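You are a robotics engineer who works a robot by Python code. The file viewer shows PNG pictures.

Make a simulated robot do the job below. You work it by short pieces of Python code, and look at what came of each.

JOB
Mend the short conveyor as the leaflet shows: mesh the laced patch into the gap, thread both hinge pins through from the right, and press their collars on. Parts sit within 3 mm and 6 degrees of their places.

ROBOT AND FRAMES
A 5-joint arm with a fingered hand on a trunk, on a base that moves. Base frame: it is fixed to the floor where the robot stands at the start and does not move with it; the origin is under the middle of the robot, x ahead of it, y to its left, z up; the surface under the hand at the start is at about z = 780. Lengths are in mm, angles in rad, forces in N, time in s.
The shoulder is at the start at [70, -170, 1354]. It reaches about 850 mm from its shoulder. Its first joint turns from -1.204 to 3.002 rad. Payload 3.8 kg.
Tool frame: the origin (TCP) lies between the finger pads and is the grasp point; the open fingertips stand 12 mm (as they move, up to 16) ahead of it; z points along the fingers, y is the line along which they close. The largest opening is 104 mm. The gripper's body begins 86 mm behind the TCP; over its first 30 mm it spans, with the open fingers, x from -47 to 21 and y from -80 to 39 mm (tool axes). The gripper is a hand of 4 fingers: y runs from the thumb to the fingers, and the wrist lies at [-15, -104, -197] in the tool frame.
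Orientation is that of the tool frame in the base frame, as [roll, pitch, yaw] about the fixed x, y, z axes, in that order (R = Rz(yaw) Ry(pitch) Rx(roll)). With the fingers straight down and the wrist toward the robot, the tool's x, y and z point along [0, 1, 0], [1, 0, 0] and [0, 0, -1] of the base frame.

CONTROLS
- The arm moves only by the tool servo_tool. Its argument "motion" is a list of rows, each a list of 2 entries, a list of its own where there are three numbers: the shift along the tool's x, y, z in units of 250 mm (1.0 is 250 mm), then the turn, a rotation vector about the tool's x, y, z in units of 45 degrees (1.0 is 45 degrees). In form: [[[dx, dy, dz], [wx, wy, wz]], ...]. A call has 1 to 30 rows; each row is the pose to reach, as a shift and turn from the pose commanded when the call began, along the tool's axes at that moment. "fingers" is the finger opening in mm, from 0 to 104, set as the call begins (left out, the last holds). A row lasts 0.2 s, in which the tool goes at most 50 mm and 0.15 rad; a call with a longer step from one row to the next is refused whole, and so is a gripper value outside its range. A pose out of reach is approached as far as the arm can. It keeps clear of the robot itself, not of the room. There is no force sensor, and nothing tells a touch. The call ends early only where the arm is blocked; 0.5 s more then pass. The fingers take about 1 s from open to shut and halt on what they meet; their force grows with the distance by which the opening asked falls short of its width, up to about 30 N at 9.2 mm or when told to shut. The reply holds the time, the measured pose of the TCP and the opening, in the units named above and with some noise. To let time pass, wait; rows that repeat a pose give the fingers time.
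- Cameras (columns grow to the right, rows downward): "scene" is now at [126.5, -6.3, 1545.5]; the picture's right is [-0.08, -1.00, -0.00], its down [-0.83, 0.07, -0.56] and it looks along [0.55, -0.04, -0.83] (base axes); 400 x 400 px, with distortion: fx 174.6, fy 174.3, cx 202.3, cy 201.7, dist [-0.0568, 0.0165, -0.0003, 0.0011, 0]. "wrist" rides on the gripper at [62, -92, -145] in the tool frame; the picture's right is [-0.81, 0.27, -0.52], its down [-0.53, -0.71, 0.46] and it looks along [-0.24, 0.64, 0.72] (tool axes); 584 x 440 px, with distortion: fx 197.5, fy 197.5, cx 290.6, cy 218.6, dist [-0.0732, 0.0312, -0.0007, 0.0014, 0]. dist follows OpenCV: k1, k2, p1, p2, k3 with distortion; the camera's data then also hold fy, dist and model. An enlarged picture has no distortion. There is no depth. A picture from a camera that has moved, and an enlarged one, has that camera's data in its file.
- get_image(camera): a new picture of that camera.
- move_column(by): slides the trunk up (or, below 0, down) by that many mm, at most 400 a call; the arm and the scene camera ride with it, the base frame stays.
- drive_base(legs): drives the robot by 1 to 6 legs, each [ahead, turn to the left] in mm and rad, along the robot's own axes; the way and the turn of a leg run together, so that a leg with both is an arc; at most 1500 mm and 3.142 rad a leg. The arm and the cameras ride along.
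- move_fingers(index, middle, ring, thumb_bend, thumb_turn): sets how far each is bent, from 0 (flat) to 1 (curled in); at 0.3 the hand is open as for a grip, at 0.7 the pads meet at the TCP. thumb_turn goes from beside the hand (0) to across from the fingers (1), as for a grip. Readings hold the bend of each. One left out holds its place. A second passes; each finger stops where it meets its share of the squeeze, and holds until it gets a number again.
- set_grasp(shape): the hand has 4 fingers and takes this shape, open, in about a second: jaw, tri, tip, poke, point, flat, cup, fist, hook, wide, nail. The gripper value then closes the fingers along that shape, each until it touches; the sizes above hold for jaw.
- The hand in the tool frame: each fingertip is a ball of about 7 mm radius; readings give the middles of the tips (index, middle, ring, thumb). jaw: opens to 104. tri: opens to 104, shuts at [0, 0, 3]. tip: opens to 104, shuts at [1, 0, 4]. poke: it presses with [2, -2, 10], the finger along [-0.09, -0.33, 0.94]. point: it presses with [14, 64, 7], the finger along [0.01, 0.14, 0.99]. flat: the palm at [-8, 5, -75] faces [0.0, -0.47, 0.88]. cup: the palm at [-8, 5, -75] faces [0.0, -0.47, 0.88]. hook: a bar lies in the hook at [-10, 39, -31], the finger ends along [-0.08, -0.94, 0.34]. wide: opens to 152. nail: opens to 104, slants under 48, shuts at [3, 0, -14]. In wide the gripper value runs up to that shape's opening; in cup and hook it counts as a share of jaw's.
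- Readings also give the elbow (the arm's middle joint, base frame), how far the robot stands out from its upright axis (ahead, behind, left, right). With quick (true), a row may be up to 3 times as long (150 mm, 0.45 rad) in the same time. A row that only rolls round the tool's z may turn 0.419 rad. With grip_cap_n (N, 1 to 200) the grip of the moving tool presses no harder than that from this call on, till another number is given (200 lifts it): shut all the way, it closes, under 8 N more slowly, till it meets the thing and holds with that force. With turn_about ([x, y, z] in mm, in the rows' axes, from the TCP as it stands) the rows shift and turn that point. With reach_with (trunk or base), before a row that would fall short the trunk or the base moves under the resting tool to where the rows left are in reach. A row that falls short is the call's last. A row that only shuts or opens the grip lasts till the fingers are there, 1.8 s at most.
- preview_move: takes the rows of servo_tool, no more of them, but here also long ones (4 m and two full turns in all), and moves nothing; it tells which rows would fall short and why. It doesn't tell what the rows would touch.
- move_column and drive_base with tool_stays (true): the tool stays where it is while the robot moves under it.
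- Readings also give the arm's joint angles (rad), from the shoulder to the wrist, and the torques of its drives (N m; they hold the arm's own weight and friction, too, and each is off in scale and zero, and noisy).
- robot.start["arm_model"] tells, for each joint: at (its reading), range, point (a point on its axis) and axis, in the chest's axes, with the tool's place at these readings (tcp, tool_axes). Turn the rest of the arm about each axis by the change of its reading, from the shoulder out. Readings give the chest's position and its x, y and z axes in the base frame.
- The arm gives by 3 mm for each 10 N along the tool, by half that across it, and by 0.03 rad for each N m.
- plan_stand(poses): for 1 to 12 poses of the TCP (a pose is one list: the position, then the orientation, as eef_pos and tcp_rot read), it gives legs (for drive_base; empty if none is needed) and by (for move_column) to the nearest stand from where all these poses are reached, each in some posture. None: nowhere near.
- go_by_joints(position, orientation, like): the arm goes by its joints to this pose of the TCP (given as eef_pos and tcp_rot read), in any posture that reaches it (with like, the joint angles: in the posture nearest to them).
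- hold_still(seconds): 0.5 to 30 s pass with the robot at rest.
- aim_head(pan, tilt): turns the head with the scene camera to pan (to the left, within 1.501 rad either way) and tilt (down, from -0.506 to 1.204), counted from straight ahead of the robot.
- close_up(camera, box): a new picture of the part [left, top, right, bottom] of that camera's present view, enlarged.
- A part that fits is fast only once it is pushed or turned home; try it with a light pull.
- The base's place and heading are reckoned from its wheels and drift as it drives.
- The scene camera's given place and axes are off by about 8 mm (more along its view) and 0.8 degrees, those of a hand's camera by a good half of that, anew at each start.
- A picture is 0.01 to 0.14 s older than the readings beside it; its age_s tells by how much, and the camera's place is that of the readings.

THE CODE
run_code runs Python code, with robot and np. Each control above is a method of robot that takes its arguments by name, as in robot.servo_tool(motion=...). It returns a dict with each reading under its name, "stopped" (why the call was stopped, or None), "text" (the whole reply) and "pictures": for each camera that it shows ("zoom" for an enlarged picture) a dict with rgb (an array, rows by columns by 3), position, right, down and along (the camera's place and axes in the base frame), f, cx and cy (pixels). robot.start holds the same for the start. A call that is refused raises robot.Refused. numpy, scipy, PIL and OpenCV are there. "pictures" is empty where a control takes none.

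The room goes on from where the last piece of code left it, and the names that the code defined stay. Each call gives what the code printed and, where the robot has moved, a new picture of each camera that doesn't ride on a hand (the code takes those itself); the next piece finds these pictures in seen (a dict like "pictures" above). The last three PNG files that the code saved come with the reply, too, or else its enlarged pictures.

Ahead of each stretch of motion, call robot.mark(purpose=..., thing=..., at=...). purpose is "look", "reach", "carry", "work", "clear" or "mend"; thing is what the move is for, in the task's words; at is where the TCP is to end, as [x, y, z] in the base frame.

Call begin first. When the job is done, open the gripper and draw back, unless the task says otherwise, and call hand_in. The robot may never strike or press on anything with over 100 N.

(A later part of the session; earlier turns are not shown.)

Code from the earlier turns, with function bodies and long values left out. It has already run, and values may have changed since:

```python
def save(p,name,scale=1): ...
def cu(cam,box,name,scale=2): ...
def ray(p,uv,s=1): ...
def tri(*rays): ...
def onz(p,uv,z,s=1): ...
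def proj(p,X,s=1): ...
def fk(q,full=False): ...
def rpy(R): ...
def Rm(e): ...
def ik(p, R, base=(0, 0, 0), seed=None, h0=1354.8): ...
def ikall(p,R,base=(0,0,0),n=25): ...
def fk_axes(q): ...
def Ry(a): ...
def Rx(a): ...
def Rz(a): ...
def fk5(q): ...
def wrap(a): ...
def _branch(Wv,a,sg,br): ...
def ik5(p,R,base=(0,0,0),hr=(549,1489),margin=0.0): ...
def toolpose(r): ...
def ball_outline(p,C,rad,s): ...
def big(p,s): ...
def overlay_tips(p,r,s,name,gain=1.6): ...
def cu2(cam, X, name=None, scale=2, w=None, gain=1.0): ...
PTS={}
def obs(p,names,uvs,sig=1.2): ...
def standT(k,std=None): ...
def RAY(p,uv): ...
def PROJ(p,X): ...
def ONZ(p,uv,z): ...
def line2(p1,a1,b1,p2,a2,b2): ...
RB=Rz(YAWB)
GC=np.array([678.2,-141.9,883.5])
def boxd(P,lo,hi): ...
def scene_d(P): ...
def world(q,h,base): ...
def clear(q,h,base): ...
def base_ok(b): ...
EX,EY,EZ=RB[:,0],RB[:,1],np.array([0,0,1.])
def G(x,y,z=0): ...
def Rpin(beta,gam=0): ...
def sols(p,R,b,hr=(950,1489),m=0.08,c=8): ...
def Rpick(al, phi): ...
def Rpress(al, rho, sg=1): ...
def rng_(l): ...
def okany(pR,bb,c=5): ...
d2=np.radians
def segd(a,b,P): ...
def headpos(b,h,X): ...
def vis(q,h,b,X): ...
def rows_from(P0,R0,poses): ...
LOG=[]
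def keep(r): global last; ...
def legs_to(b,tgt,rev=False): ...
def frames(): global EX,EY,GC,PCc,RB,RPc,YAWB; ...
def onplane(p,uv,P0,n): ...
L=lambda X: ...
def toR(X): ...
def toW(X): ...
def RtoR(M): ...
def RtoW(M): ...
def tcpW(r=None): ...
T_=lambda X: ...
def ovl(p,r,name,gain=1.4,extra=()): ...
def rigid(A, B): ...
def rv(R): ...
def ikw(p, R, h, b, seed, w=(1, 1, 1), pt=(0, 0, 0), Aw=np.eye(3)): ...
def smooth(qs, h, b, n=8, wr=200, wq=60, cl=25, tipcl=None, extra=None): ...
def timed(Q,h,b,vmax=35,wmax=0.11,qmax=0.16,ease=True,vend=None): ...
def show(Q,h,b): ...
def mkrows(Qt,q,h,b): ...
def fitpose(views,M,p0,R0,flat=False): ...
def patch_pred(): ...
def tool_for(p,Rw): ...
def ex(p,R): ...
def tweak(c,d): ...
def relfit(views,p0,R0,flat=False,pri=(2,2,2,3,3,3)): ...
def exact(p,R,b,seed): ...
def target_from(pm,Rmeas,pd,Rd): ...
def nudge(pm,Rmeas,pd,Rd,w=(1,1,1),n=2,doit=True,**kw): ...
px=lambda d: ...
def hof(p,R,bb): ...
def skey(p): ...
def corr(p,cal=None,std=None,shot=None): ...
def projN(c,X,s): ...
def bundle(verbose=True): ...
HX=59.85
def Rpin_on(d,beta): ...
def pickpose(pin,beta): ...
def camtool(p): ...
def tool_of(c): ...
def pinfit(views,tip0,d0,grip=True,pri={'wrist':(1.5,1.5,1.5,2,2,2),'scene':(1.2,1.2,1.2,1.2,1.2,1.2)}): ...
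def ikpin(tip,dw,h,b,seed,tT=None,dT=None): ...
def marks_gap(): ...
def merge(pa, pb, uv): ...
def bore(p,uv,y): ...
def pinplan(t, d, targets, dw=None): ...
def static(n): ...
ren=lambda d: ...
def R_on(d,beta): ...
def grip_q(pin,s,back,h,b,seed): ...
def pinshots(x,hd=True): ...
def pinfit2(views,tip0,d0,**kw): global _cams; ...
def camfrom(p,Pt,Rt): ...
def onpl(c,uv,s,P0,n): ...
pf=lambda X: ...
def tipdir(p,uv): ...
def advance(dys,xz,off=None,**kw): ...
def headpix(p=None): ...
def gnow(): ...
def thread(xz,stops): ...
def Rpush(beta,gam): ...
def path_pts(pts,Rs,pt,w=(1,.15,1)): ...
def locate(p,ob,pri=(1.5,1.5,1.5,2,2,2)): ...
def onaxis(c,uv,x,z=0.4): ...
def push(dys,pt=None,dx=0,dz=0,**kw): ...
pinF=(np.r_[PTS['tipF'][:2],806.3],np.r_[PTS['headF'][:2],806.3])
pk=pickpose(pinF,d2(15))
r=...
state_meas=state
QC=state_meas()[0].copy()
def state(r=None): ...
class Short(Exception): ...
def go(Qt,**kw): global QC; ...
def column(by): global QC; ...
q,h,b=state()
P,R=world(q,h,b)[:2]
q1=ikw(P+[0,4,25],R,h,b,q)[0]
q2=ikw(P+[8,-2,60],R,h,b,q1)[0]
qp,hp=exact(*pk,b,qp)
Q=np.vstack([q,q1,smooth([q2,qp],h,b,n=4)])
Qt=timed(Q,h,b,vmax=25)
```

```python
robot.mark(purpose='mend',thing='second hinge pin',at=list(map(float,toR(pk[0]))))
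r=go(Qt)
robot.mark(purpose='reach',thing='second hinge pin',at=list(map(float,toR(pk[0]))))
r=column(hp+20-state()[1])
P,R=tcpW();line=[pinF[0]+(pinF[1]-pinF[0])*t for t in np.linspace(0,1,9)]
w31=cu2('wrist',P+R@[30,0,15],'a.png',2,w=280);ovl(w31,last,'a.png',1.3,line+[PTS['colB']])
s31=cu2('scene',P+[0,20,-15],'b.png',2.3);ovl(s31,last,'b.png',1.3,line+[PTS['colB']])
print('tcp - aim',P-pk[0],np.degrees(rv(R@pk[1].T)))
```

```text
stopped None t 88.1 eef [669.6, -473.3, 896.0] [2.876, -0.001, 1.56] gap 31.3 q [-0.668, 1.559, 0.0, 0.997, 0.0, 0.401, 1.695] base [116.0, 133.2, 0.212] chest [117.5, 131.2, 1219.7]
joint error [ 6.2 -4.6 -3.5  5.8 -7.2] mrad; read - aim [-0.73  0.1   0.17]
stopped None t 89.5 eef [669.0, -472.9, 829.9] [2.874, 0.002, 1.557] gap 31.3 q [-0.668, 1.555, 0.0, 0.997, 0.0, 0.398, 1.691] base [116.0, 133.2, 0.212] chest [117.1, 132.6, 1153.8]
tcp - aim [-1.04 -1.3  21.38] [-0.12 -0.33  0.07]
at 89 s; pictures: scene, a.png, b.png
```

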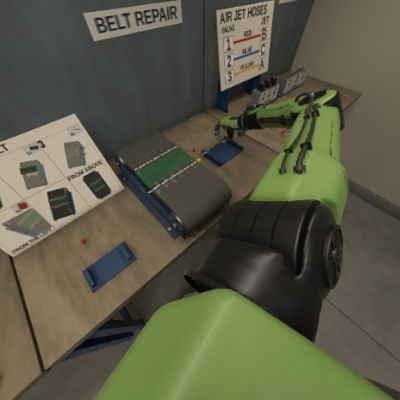

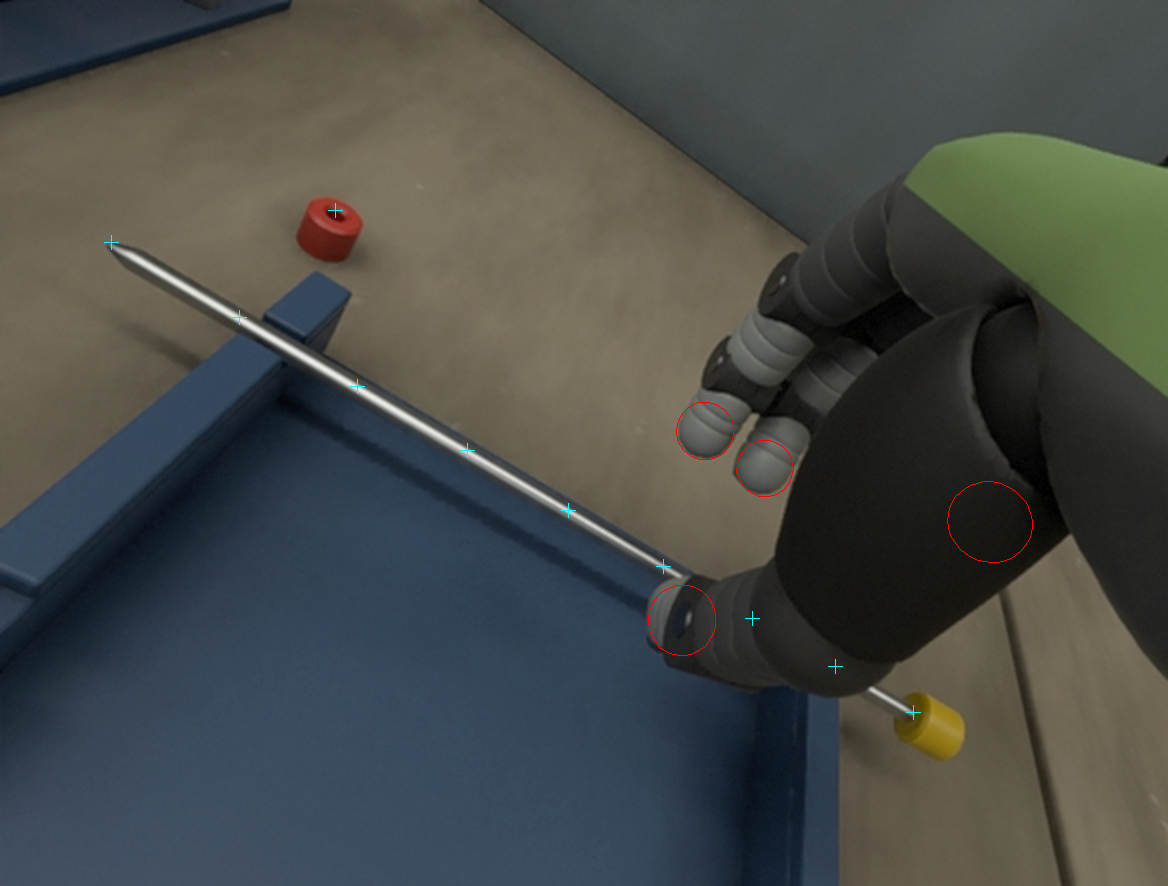

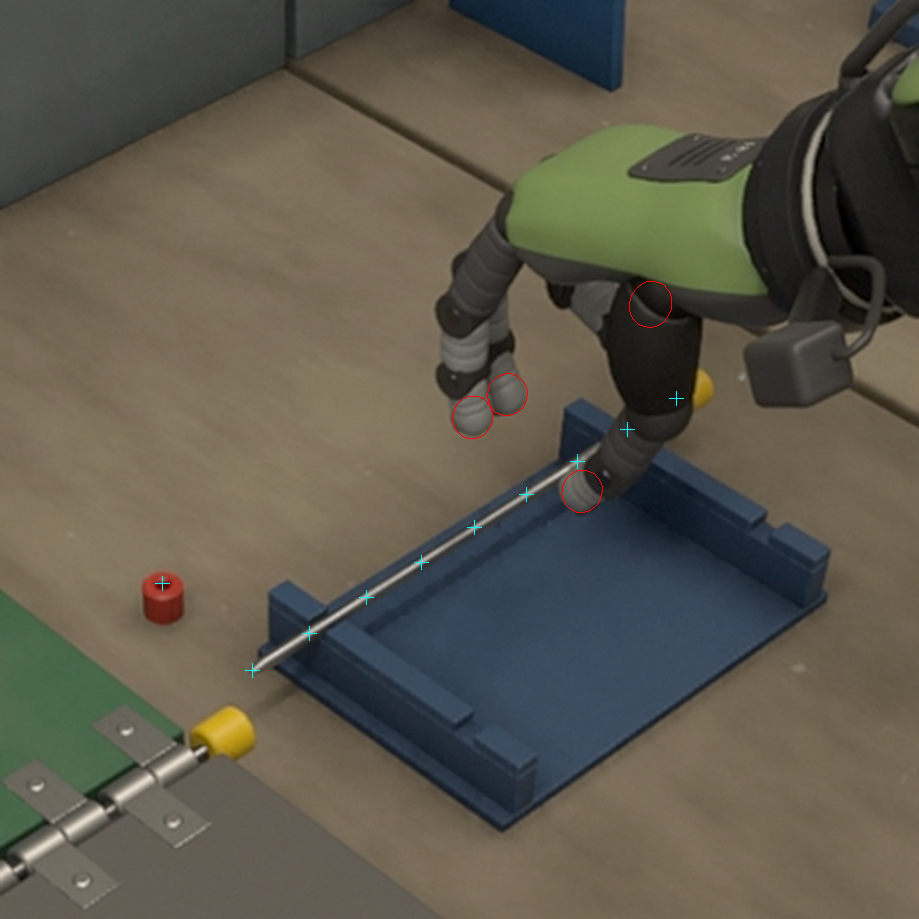

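```python
r=column(-21.3)
r=keep(robot.servo_tool(motion=[[[0,0,0],[0,0,0]]],fingers=0,grip_cap_n=10));print(r['bend'],r['fingertips'],headpix())
robot.mark(purpose='carry',thing='second hinge pin',at=list(map(float,toR(G(HX,-238)))))
r=column(1248-state()[1]);print(r['fingertips'],headpix())
P,R=tcpW()
w32=cu2('wrist',P+R@[32,0,0],'a.png',2,w=290,gain=1.3)
s32=cu2('scene',P+[0,30,0],'b.png',2.3,w=72,gain=1.3)
```

```text
stopped None t 90.4 eef [669.3, -473.1, 808.2] [2.874, 0.002, 1.557] gap 31.3 q [-0.668, 1.555, 0.0, 0.997, 0.0, 0.396, 1.689] base [116.0, 133.2, 0.212] chest [117.8, 131.4, 1134.9]
stopped None t 92.1 eef [669.8, -474.3, 808.3] [2.874, 0.002, 1.557] gap 0.0 q [-0.667, 1.555, 0.0, 0.998, 0.0, 0.396, 1.689] base [116.1, 133.2, 0.212] chest [118.6, 132.3, 1133.2]
[0.68, 0.7, 0.96, 0.68, 1.0] [[8.0, 4.4, 5.2], [-9.0, 5.3, 3.9], [-25.2, -6.7, -57.8], [0.0, -10.0, 3.3]] [ 410.6  450.8 5625.4]
stopped None t 94.0 eef [670.2, -474.3, 920.9] [2.878, 0.0, 1.557] gap 0.0 q [-0.668, 1.559, 0.0, 0.995, 0.0, 0.401, 1.695] base [116.0, 133.2, 0.212] chest [118.1, 131.2, 1245.9]
[[8.0, 4.7, 4.0], [-8.0, 3.6, 4.3], [-24.3, -5.1, -65.4], [0.2, -10.9, 2.5]] [ 410.6  450.8 5564.9]
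at 94 s; pictures: scene, a.png, b.png
```

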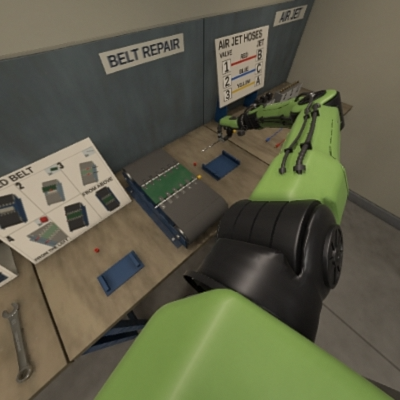

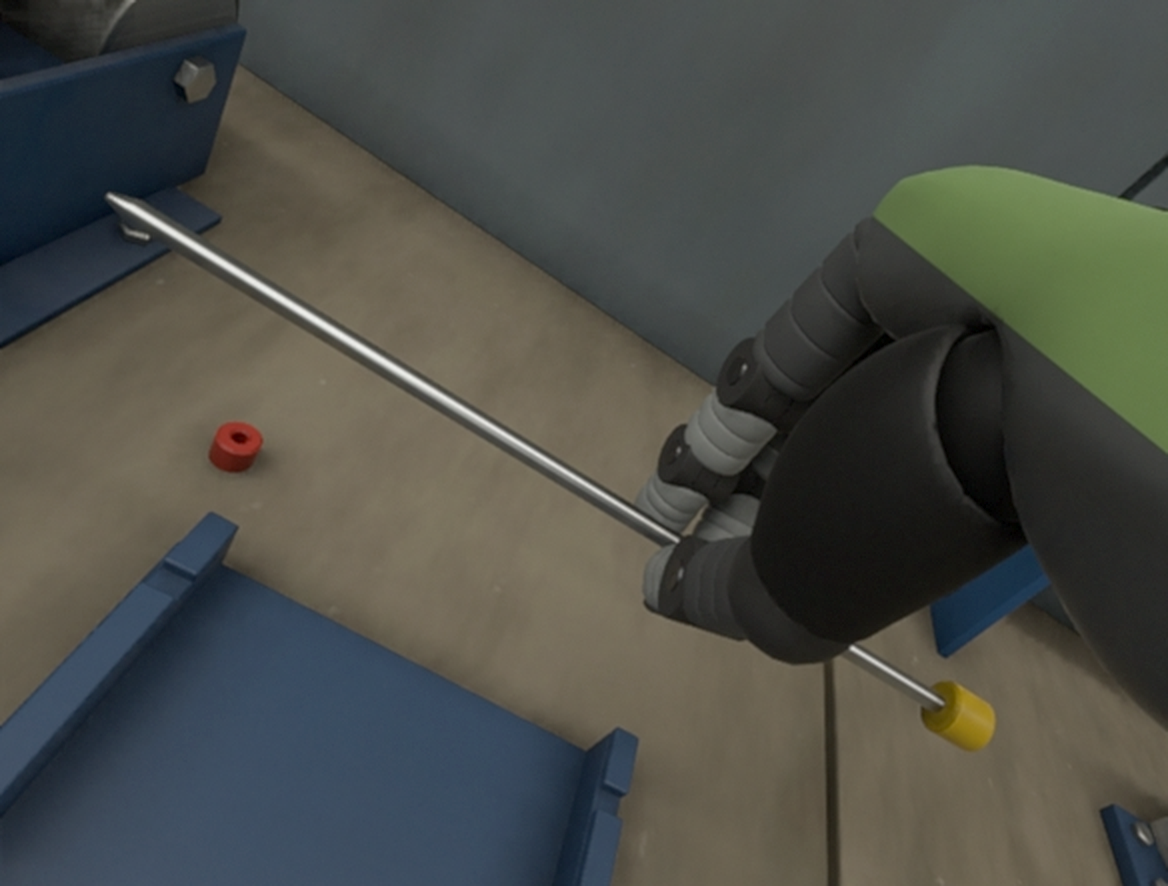

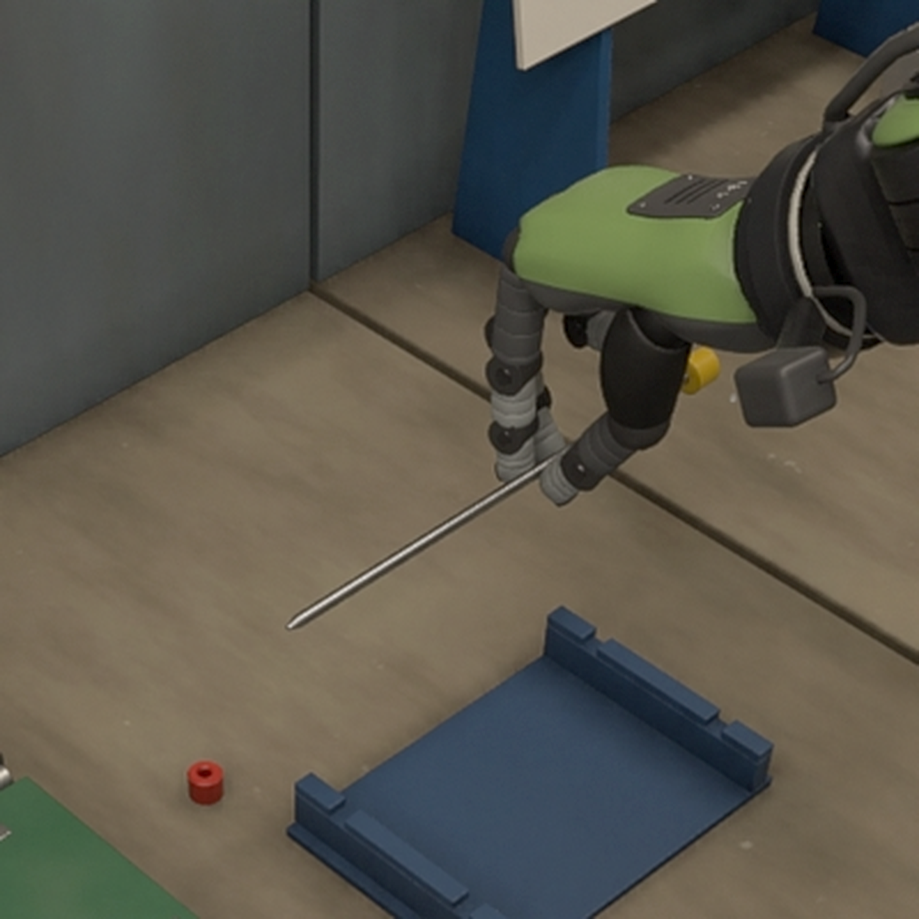

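```python
v32=[(w32,dict(tip=(108,197),head=(939,703),colB=(239,437))),(s32,dict(tip=(287,628),head=(688,376),colB=(205,772)))]
t,d,Pt,Rt=pinfit(v32,P+R@[135,0,0],R[:,0])
tipT=(t-Pt)@Rt;dirT=d@Rt
q,h,b=state()
for hh in (1215,1230,1246,1265):
  for sd0 in ([-0.6,1.45,1.2,0.1,1.5],[-0.95,1.9,1.3,0.1,2.1]):
    s='';sd=np.array(sd0)
    for y in (-110,-80,-50,-20,12):
        sd,e,be=ikpin(G(HX,y),EY,hh,b,sd);s+=' | e %.1f beta %5.1f'%(e,be)
    print(hh,s,sd)
```

```text
rms 0.40 tip in gap frame [  21.01 -195.26   33.19] yaw,pitch deg [0.82 0.49] sd [0.72 0.46 0.77] [0.29 0.28] | in tool: tip [136.32  -2.74   0.1 ] dir [100.   -0.4  -1. ] | shifts [-1.6  0.4  0.8  0.6  0.3 -0.1  0.1  0.  -0.4  0.1  0.2  0.2]
1215  | e 0.6 beta  12.6 | e 4.4 beta  14.5 | e 5.4 beta  16.1 | e 3.3 beta  17.5 | e 0.0 beta  14.5 [-0.72  1.77  1.72 -0.34  1.91]
1215  | e 0.6 beta  12.6 | e 4.4 beta  14.5 | e 5.4 beta  16.1 | e 3.3 beta  17.5 | e 0.0 beta  14.5 [-0.72  1.77  1.72 -0.34  1.91]
1230  | e 0.0 beta  22.6 | e 0.0 beta  20.5 | e 0.0 beta  20.5 | e 0.0 beta  22.6 | e 0.0 beta  25.3 [-0.44  1.32  1.73 -0.37  1.42]
1230  | e 0.4 beta  -7.4 | e 0.0 beta   5.2 | e 0.0 beta   8.9 | e 0.0 beta   9.2 | e 0.0 beta   8.2 [-0.86  1.93  1.65 -0.26  2.09]
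1246  | e 0.0 beta  26.2 | e 0.0 beta  24.6 | e 0.0 beta  24.4 | e 0.0 beta  25.2 | e 0.0 beta  26.7 [-0.39  1.22  1.69 -0.35  1.31]
1246  | e 7.6 beta  -6.8 | e 0.0 beta  -6.9 | e 0.0 beta  -0.1 | e 0.0 beta   2.1 | e 0.0 beta   2.8 [-0.97  2.04  1.57 -0.17  2.22]
1265  | e 0.0 beta  29.1 | e 0.0 beta  27.4 | e 0.0 beta  26.8 | e 0.0 beta  27.0 | e 0.0 beta  27.7 [-0.35  1.12  1.64 -0.31  1.21]
1265  | e 16.9 beta  -6.1 | e 9.6 beta  -6.4 | e 3.6 beta  -6.6 | e 0.0 beta  -5.7 | e 0.0 beta  -3.4 [-1.09  2.15  1.47 -0.06  2.34]
at 94 s; pictures: none, as the robot has not moved
```

```python
sd=np.array([-0.55,1.4,1.2,0.1,1.5])
qa=ikpin(G(HX,-125,2),EY,h,b,sd)[0];qb=ikpin(G(HX,-102,0.8),EY,h,b,qa)[0]
Q=np.vstack([smooth([q,qa],h,b,n=3),qb]);Qt=timed(Q,h,b,vmax=20,wmax=0.06)
for x in Qt: p,R=world(x,h,b)[:2];print((p+R@tipT-GC)@RB,x,np.round(clear(x,h,b)))
r=go(Qt);print(last['fingertips'])
w33,s33,w33h=pinshots(HX)
```

```text
[  26.48 -187.73   29.94] [-0.65  1.54  1.03  0.36  1.68] [159. 241. 311.]
[  33.76 -173.76   23.54] [-0.59  1.49  1.08  0.3   1.62] [151. 227. 309.]
[  41.11 -159.59   17.19] [-0.54  1.44  1.13  0.24  1.56] [142. 209. 306.]
[  48.61 -145.32   10.92] [-0.48  1.39  1.17  0.19  1.49] [134. 188. 302.]
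[  56.88 -130.58    3.59] [-0.42  1.32  1.21  0.15  1.41] [113. 167. 297.]
[  61.56 -117.06    1.49] [-0.41  1.3   1.25  0.09  1.39] [101. 153. 295.]
[  61.   -106.79    0.94] [-0.42  1.32  1.3   0.05  1.41] [ 96. 147. 297.]
[  59.85 -102.      0.8 ] [-0.44  1.33  1.32  0.03  1.43] [ 94. 145. 298.]
stopped None t 96.0 eef [706.8, -381.9, 890.5] [2.69, 0.005, 1.54] gap 0.8 q [-0.429, 1.316, 0.0, 1.312, 0.0, 0.037, 1.415] base [116.0, 133.2, 0.212] chest [116.8, 132.1, 1245.9]
joint error [  9.7 -11.7  -7.4   4.6 -11.6] mrad; read - aim [ 0.22 -1.32 -0.52]
[[8.0, 4.7, 4.0], [-8.0, 3.6, 4.3], [-24.3, -5.1, -65.4], [0.0, -10.9, 2.1]]
{'qf5': [42, 271], 'cf4': [243, 154], 'cf5': [557, 352]}
{'qf2': [79, 807], 'qf3': [165, 754], 'qf4': [248, 702], 'qf5': [328, 652], 'qn3': [375, 880], 'qn4': [458, 824], 'qn5': [538, 770], 'cn4': [499, 916], 'cn5': [581, 859], 'cf2': [58, 715], 'cf3': [141, 665], 'cf4': [222, 616], 'cf5': [300, 568]}
at 96 s; pictures: scene, a.png, b.png, c.png
```

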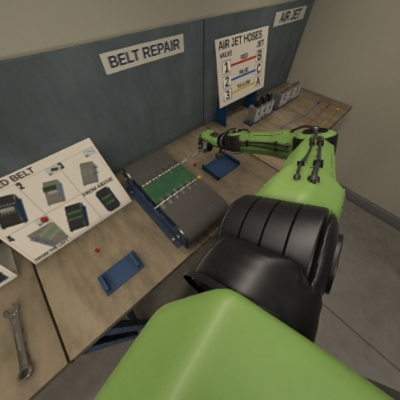

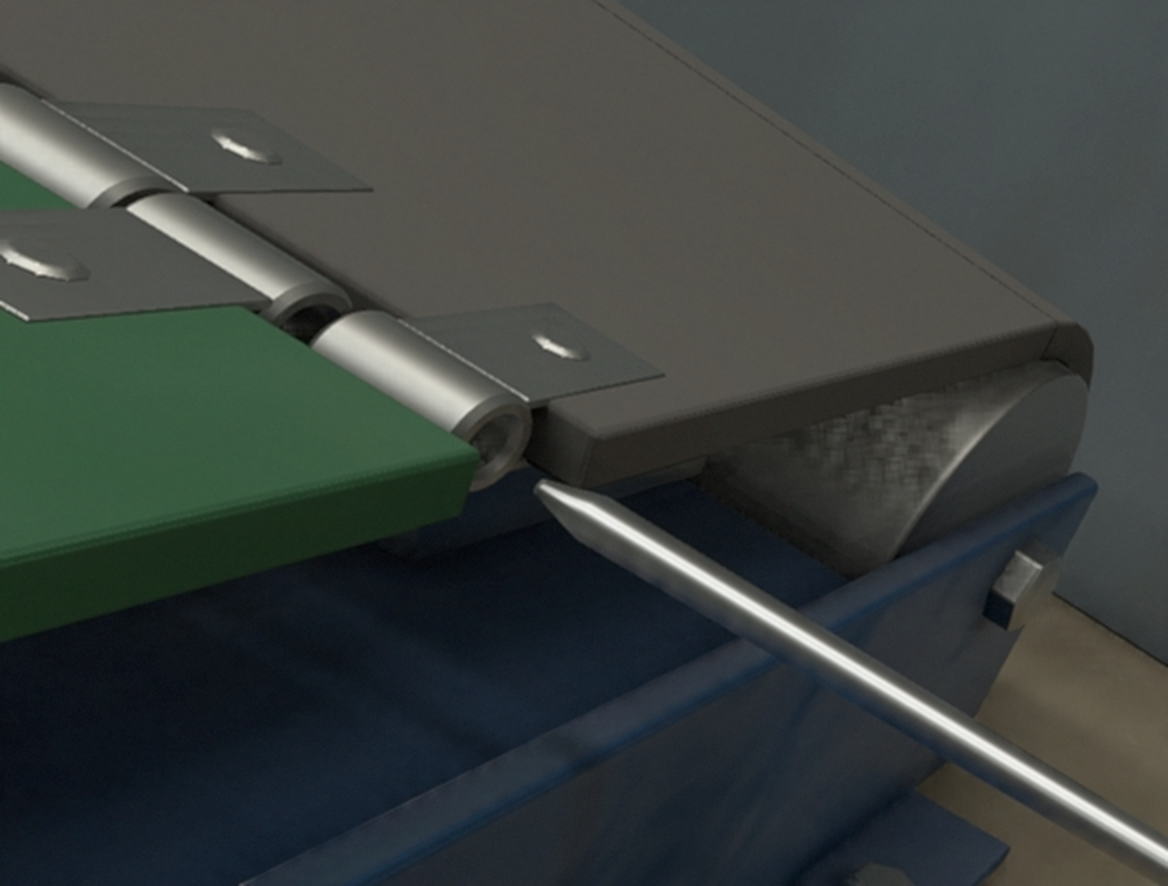

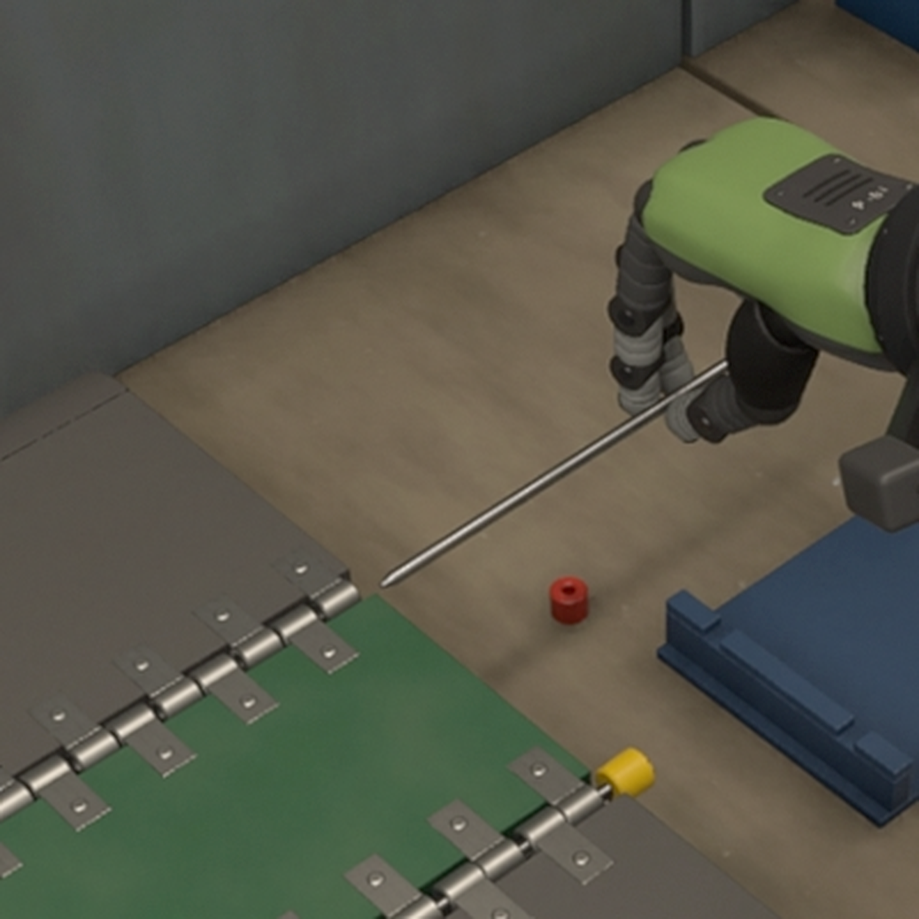

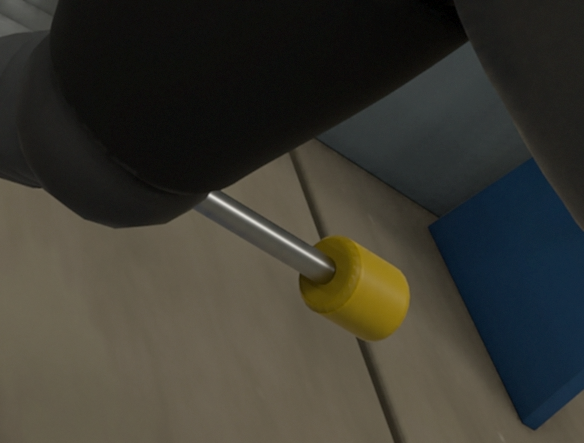

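```python
import inspect
P,R=tcpW()
ow={'tip':(537,486),'cf5':(560,346),'cf4':(246,146),'qf5':(44,261),'line':[(1140,837),(800,636),merge(w33,w33h,(215,205))],'head':merge(w33,w33h,(325,269))}
os_={'tip':(382,585),'cf5':(301,569),'cf4':(223,617),'cf3':(142,666),'cf2':(59,716),'qf5':(330,653),'qf4':(249,703),'qf3':(166,754),'qf2':(80,807),'qn5':(539,770),'qn4':(459,825),'qn3':(376,880),'cn5':(582,859),'line':[(660,407),(520,497)]}
t,d,Pt,Rt=pinfit([(w33,ow),(s33,os_)],P+R@tipT,R@dirT)
big(w33,2).point(lambda v:min(255,int(255*(v/255)**(1/1.25)))).save('a.png')
big(s33,2.3).point(lambda v:min(255,int(255*(v/255)**(1/1.25)))).save('b.png')
```

```text
rms 0.96 tip in gap frame [  54.34 -102.77    3.63] yaw,pitch deg [2.03 1.02] sd [0.47 0.24 0.31] [0.29 0.22] | in tool: tip [135.85  -6.02  -4.54] dir [99.9 -3.  -4.1] | shifts [ 0.3  0.1 -0.9 -1.1 -0.1  0.9  0.2  0.2  0.1  0.3 -0.3 -0.3]
at 96 s; pictures: a.png, b.png
```

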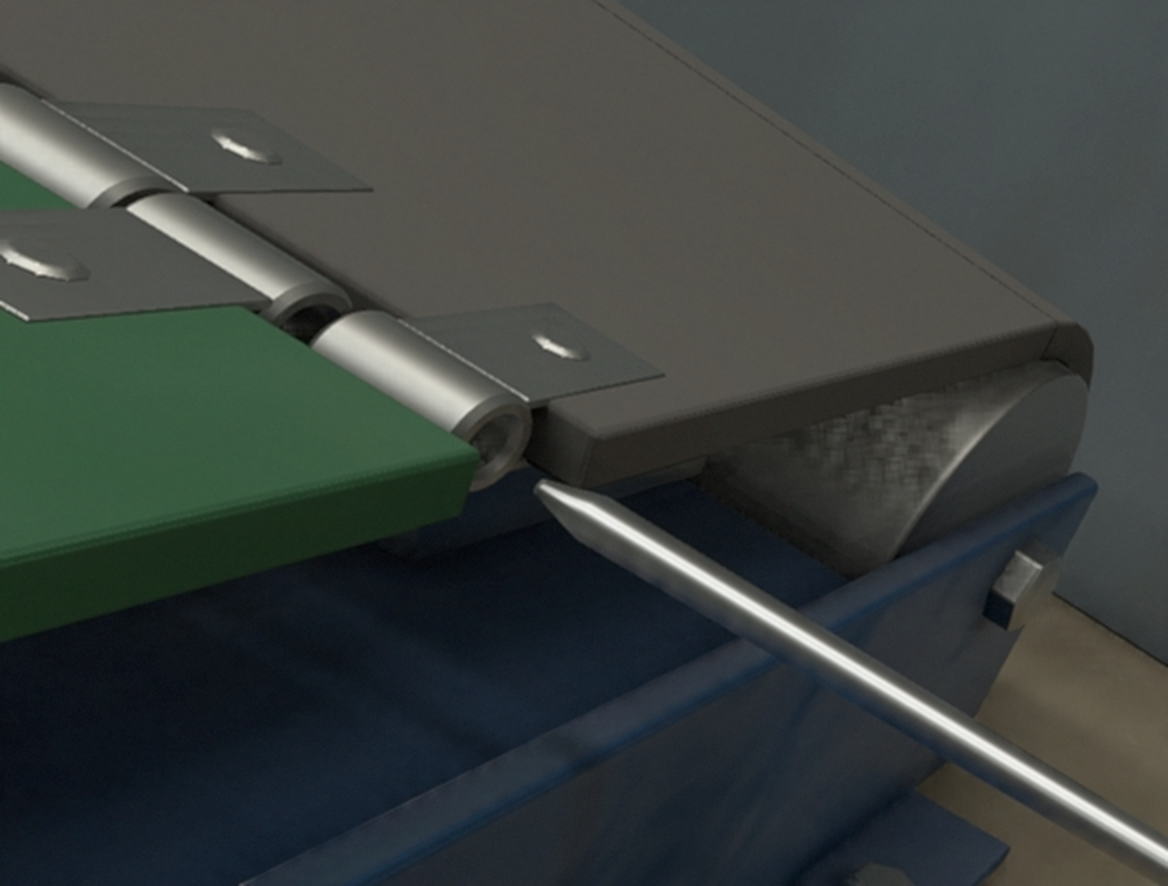

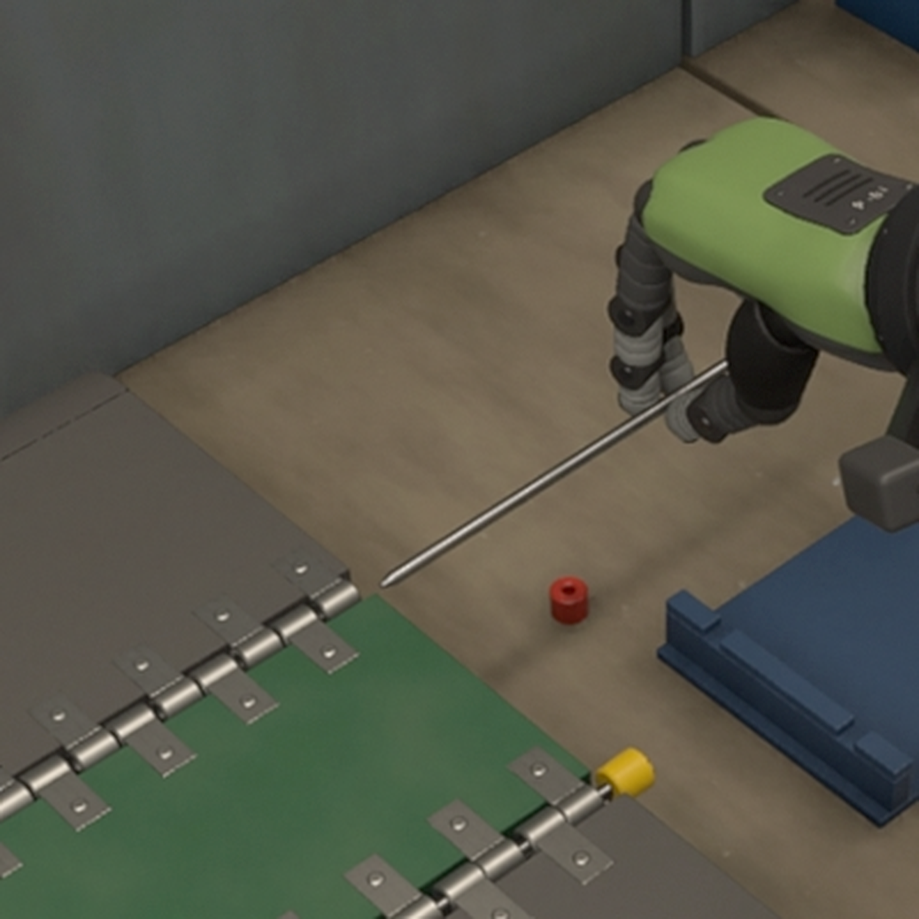

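```python
robot.mark(purpose='carry',thing='second hinge pin',at=list(map(float,G(HX,-98-136,0.8))))
Q=pinplan(t,d,[G(57.3,-102,2.2),G(HX,-100.5,0.9),G(HX,-98,0.8)])
r=go(Q)
tipT=(t-Pt)@Rt;dirT=d@Rt
w34,s34,w34h=pinshots(HX)
```

```text
[  57.3 -102.     2.2] e 0.00 beta 23.7 [-0.47  1.36  1.37 -0.05  1.47]
    [  59.9 -100.5    0.9] e 0.00 beta 24.8 [-0.45  1.33  1.36 -0.05  1.44]
    [ 59.8 -98.    0.8] e 0.00 beta 24.8 [-0.45  1.34  1.37 -0.06  1.44]
stopped None t 96.8 eef [707.5, -376.7, 890.5] [2.707, 0.024, 1.508] gap 0.8 q [-0.445, 1.33, 0.0, 1.367, 0.0, -0.054, 1.429] base [116.0, 133.2, 0.212] chest [116.8, 132.0, 1245.9]
joint error [ 2.7 -5.6 -3.4  3.4 -7.6] mrad; read - aim [ 0.07 -0.67 -0.07]
{'qf5': [58, 293], 'cf4': [251, 154], 'cf5': [584, 366]}
{'qf2': [85, 807], 'qf3': [171, 754], 'qf4': [254, 702], 'qf5': [334, 652], 'qn3': [381, 880], 'qn4': [464, 824], 'qn5': [544, 770], 'cn4': [506, 917], 'cn5': [587, 859], 'cf2': [64, 716], 'cf3': [148, 665], 'cf4': [229, 616], 'cf5': [307, 568]}
at 97 s; pictures: scene, a.png, b.png, c.png
```

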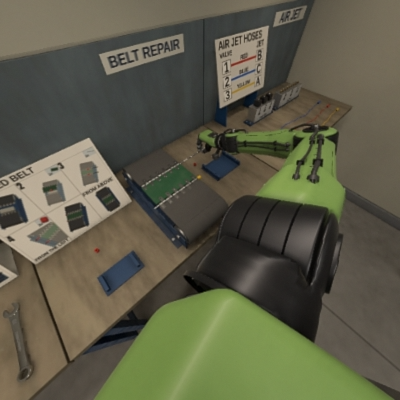

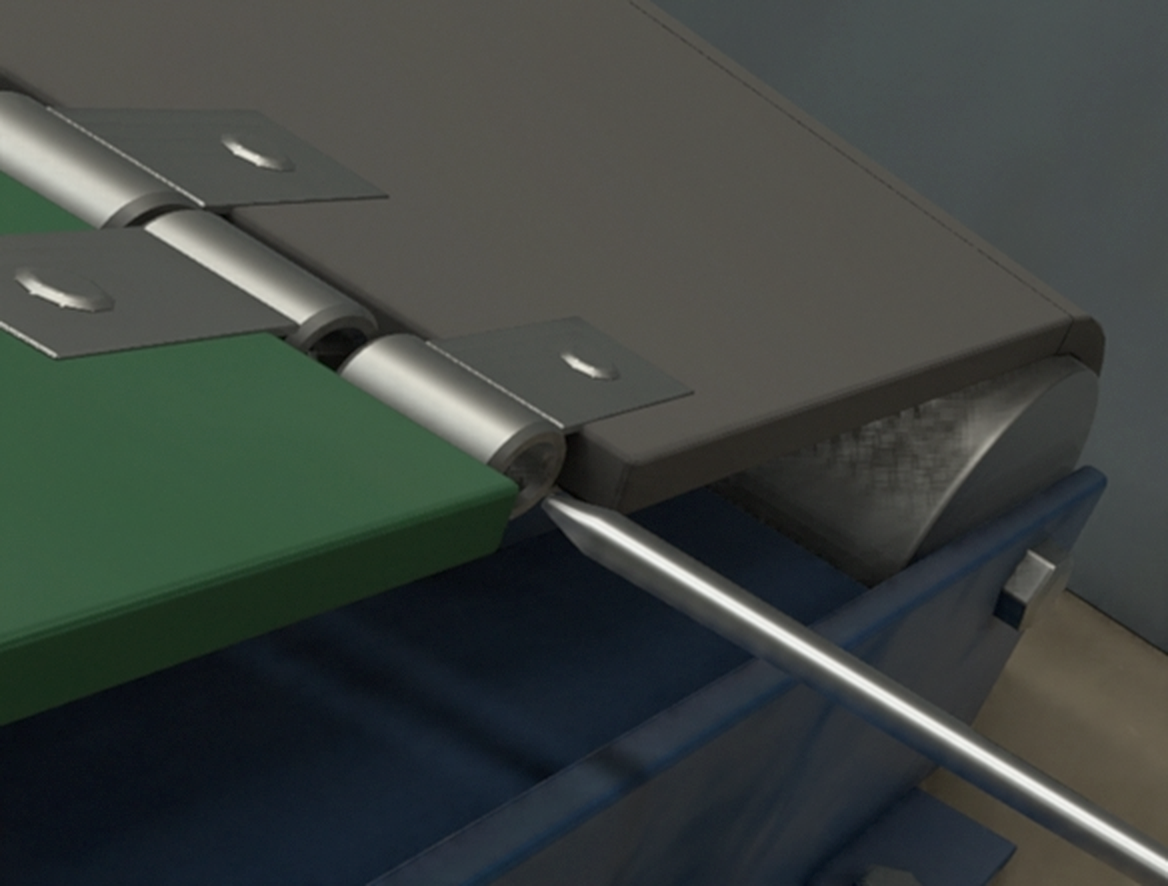

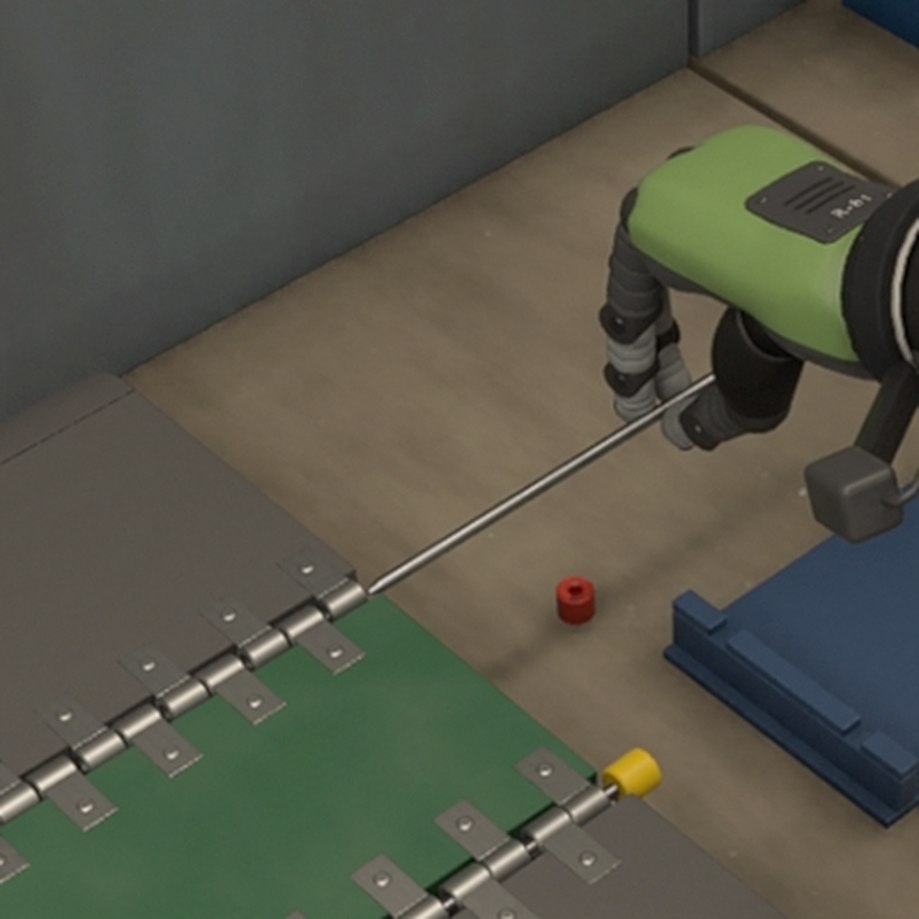

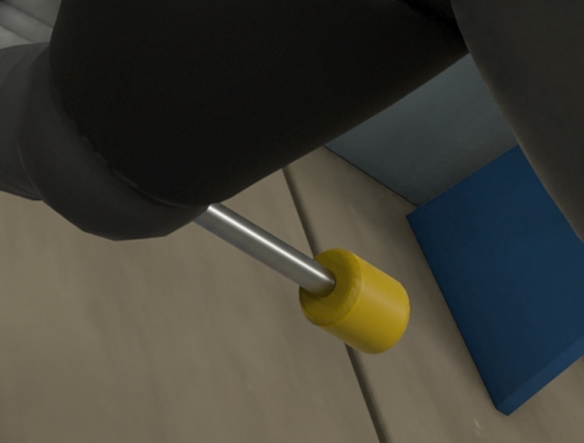

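```python
from PIL import Image,ImageDraw
def crop(p,uv,half,name,k=6,gain=1.4):
    im=big(p,p['s']).point(lambda v:min(255,int(255*(v/255)**(1/gain))))
    x0,y0=int(uv[0]-half),int(uv[1]-half)
    c=im.crop((x0,y0,x0+2*half,y0+2*half)).resize((2*half*k,2*half*k),Image.BICUBIC);dr=ImageDraw.Draw(c)
    for v in range((x0//20+1)*20,x0+2*half,20): dr.line([((v-x0+.5)*k,0),((v-x0+.5)*k,10)],fill='yellow');dr.text(((v-x0)*k+3,10),str(v),fill='yellow')
    for v in range((y0//20+1)*20,y0+2*half,20): dr.line([(0,(v-y0+.5)*k),(10,(v-y0+.5)*k)],fill='yellow');dr.text((12,(v-y0)*k),str(v),fill='yellow')
    c.save(name);return x0,y0
print(crop(w34,(545,485),70,'a.png'),crop(s34,(360,592),60,'b.png',k=7))
```

```text
(475, 415) (300, 532)
at 97 s; pictures: a.png, b.png
```

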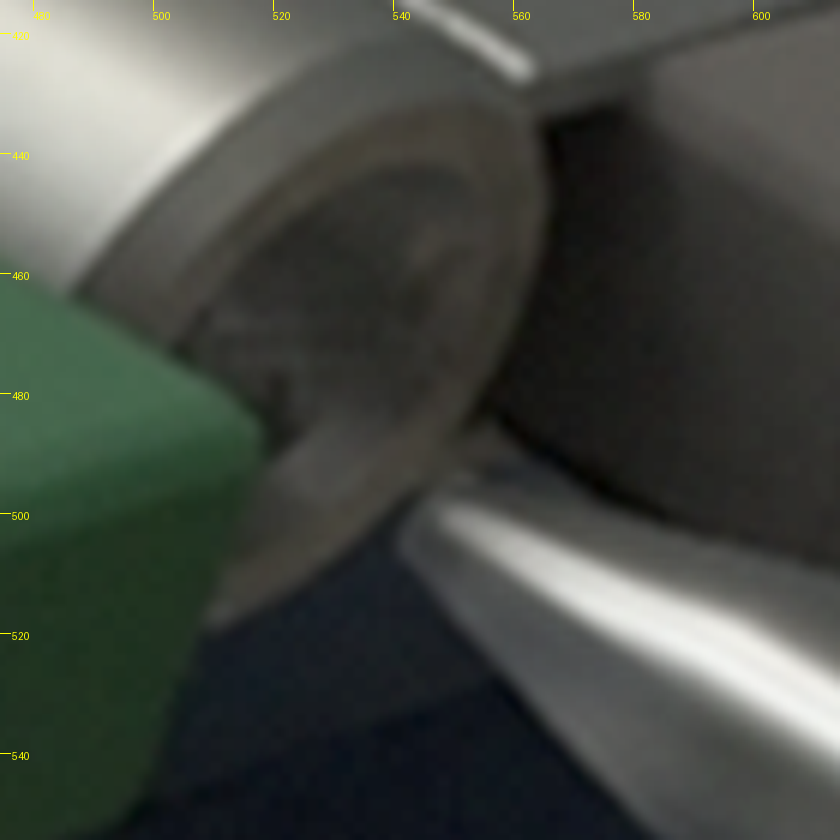

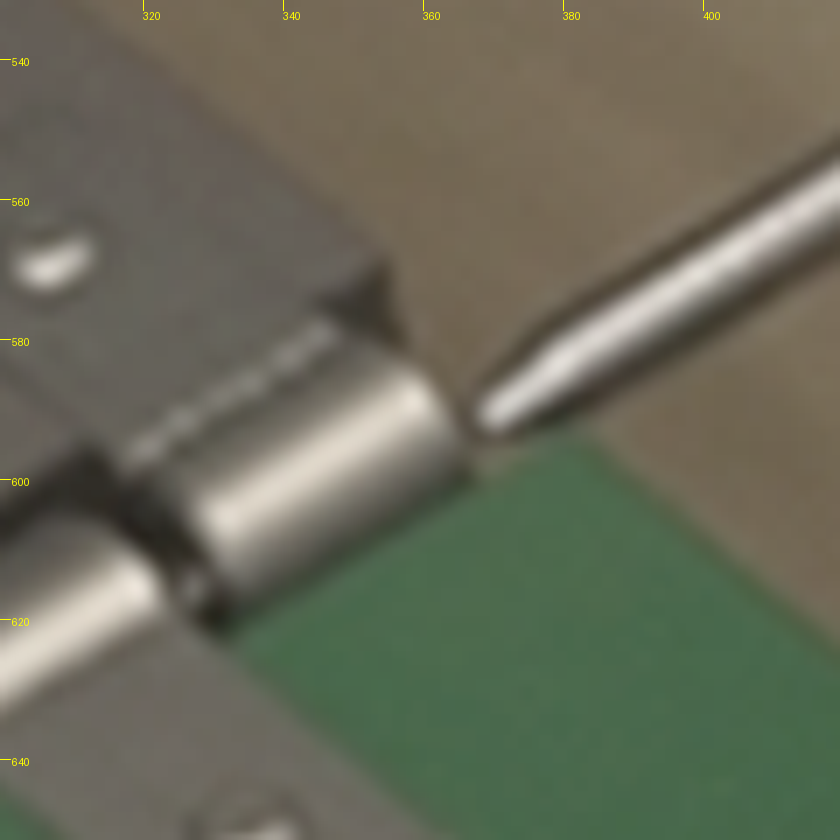

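```python
P,R=tcpW()
ow={'tip':(545.5,501),'cf5':(590,365),'cf4':(258,153),'qf5':(65,291),'line':[(1140,852),(800,648),merge(w34,w34h,(215,213))],'head':merge(w34,w34h,(325,285))}
os_={'tip':(368,592),'cf5':(307,569),'cf4':(229,616),'cf3':(148,666),'cf2':(65,716),'qf5':(335,653),'qf4':(255,702),'qf3':(171,754),'qf2':(86,807),'qn5':(545,770),'qn4':(465,825),'qn3':(382,880),'cn5':(588,859),'line':[(660,411),(520,497)]}
t,d,Pt,Rt=pinfit([(w34,ow),(s34,os_)],P+R@tipT,R@dirT)
c=camfrom(w34,Pt,Rt)
for z in (0,0.7,1.4): print(z,proj(c,G(HX,-94.6,z),2))
print('x',[proj(c,G(HX+dx,-94.6,0.7),2) for dx in (-1,1)],'y',[proj(c,G(HX,-94.6+dx,0.7),2) for dx in (-1,1)])
print('tip on the face',proj(c,t+d*((-94.6-(t-GC)@EY)),2))
print('scene', [PROJ(s34,G(HX+dx,-94.6,0.7)) for dx in (-1,0,1)],PROJ(s34,t+d*((-94.6-(t-GC)@EY))))
```

```text
rms 0.67 tip in gap frame [ 58.88 -97.61   0.53] yaw,pitch deg [ 0.36 -0.08] sd [0.49 0.23 0.33] [0.28 0.22] | in tool: tip [135.43  -6.56  -5.12] dir [99.9 -3.3 -4.3] | shifts [-0.1  0.1 -0.4 -0.2 -0.3  1.3  0.2  0.1 -0.1  0.2 -0.1 -0.2]
0 [520.5  480.88]
0.7 [522.79 474.9 ]
1.4 [525.08 468.88]
x [array([515.42, 477.11]), array([530.06, 472.71])] y [array([533.53, 481.42]), array([512.  , 468.34])]
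tip on the face [514.92 478.57]
scene [array([360.42, 597.83]), array([358.5 , 596.26]), array([356.59, 594.69])] [360.46 598.21]
at 97 s; pictures: none, as the robot has not moved
```

```python
robot.mark(purpose='work',thing='second hinge pin',at=list(map(float,G(HX,-124,0.8))))
Q=pinplan(t,d,[G(HX,-96.3,1.2),G(HX,-93.7,1.2),G(HX,-90.3,1.1)])
r=go(Q)
tipT=(t-Pt)@Rt;dirT=d@Rt
w35,s35,w35h=pinshots(HX)
```

```text
[ 59.9 -96.3   1.2] e 0.00 beta 24.6 [-0.45  1.34  1.38 -0.07  1.45]
    [ 59.8 -93.7   1.2] e 0.00 beta 24.5 [-0.45  1.34  1.39 -0.08  1.45]
    [ 59.8 -90.3   1.1] e 0.00 beta 24.4 [-0.46  1.34  1.4  -0.09  1.45]
stopped None t 97.8 eef [708.0, -373.5, 891.5] [2.71, 0.026, 1.497] gap 0.4 q [-0.443, 1.323, 0.0, 1.389, 0.0, -0.089, 1.428] base [116.0, 133.2, 0.212] chest [116.5, 130.7, 1250.5]
joint error [ 12.1 -19.2 -13.1   4.  -20.7] mrad; read - aim [ 0.81 -3.17 -4.04]
{'qf5': [85, 319], 'cf4': [260, 170], 'cf5': [592, 380]}
{'qf1': [8, 863], 'qf2': [96, 808], 'qf3': [182, 754], 'qf4': [266, 703], 'qf5': [346, 652], 'qn3': [393, 881], 'qn4': [476, 825], 'qn5': [556, 771], 'cn4': [518, 918], 'cn5': [599, 860], 'cf2': [76, 716], 'cf3': [159, 665], 'cf4': [240, 616], 'cf5': [318, 568]}
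at 98 s; pictures: scene, a.png, b.png, c.png
```

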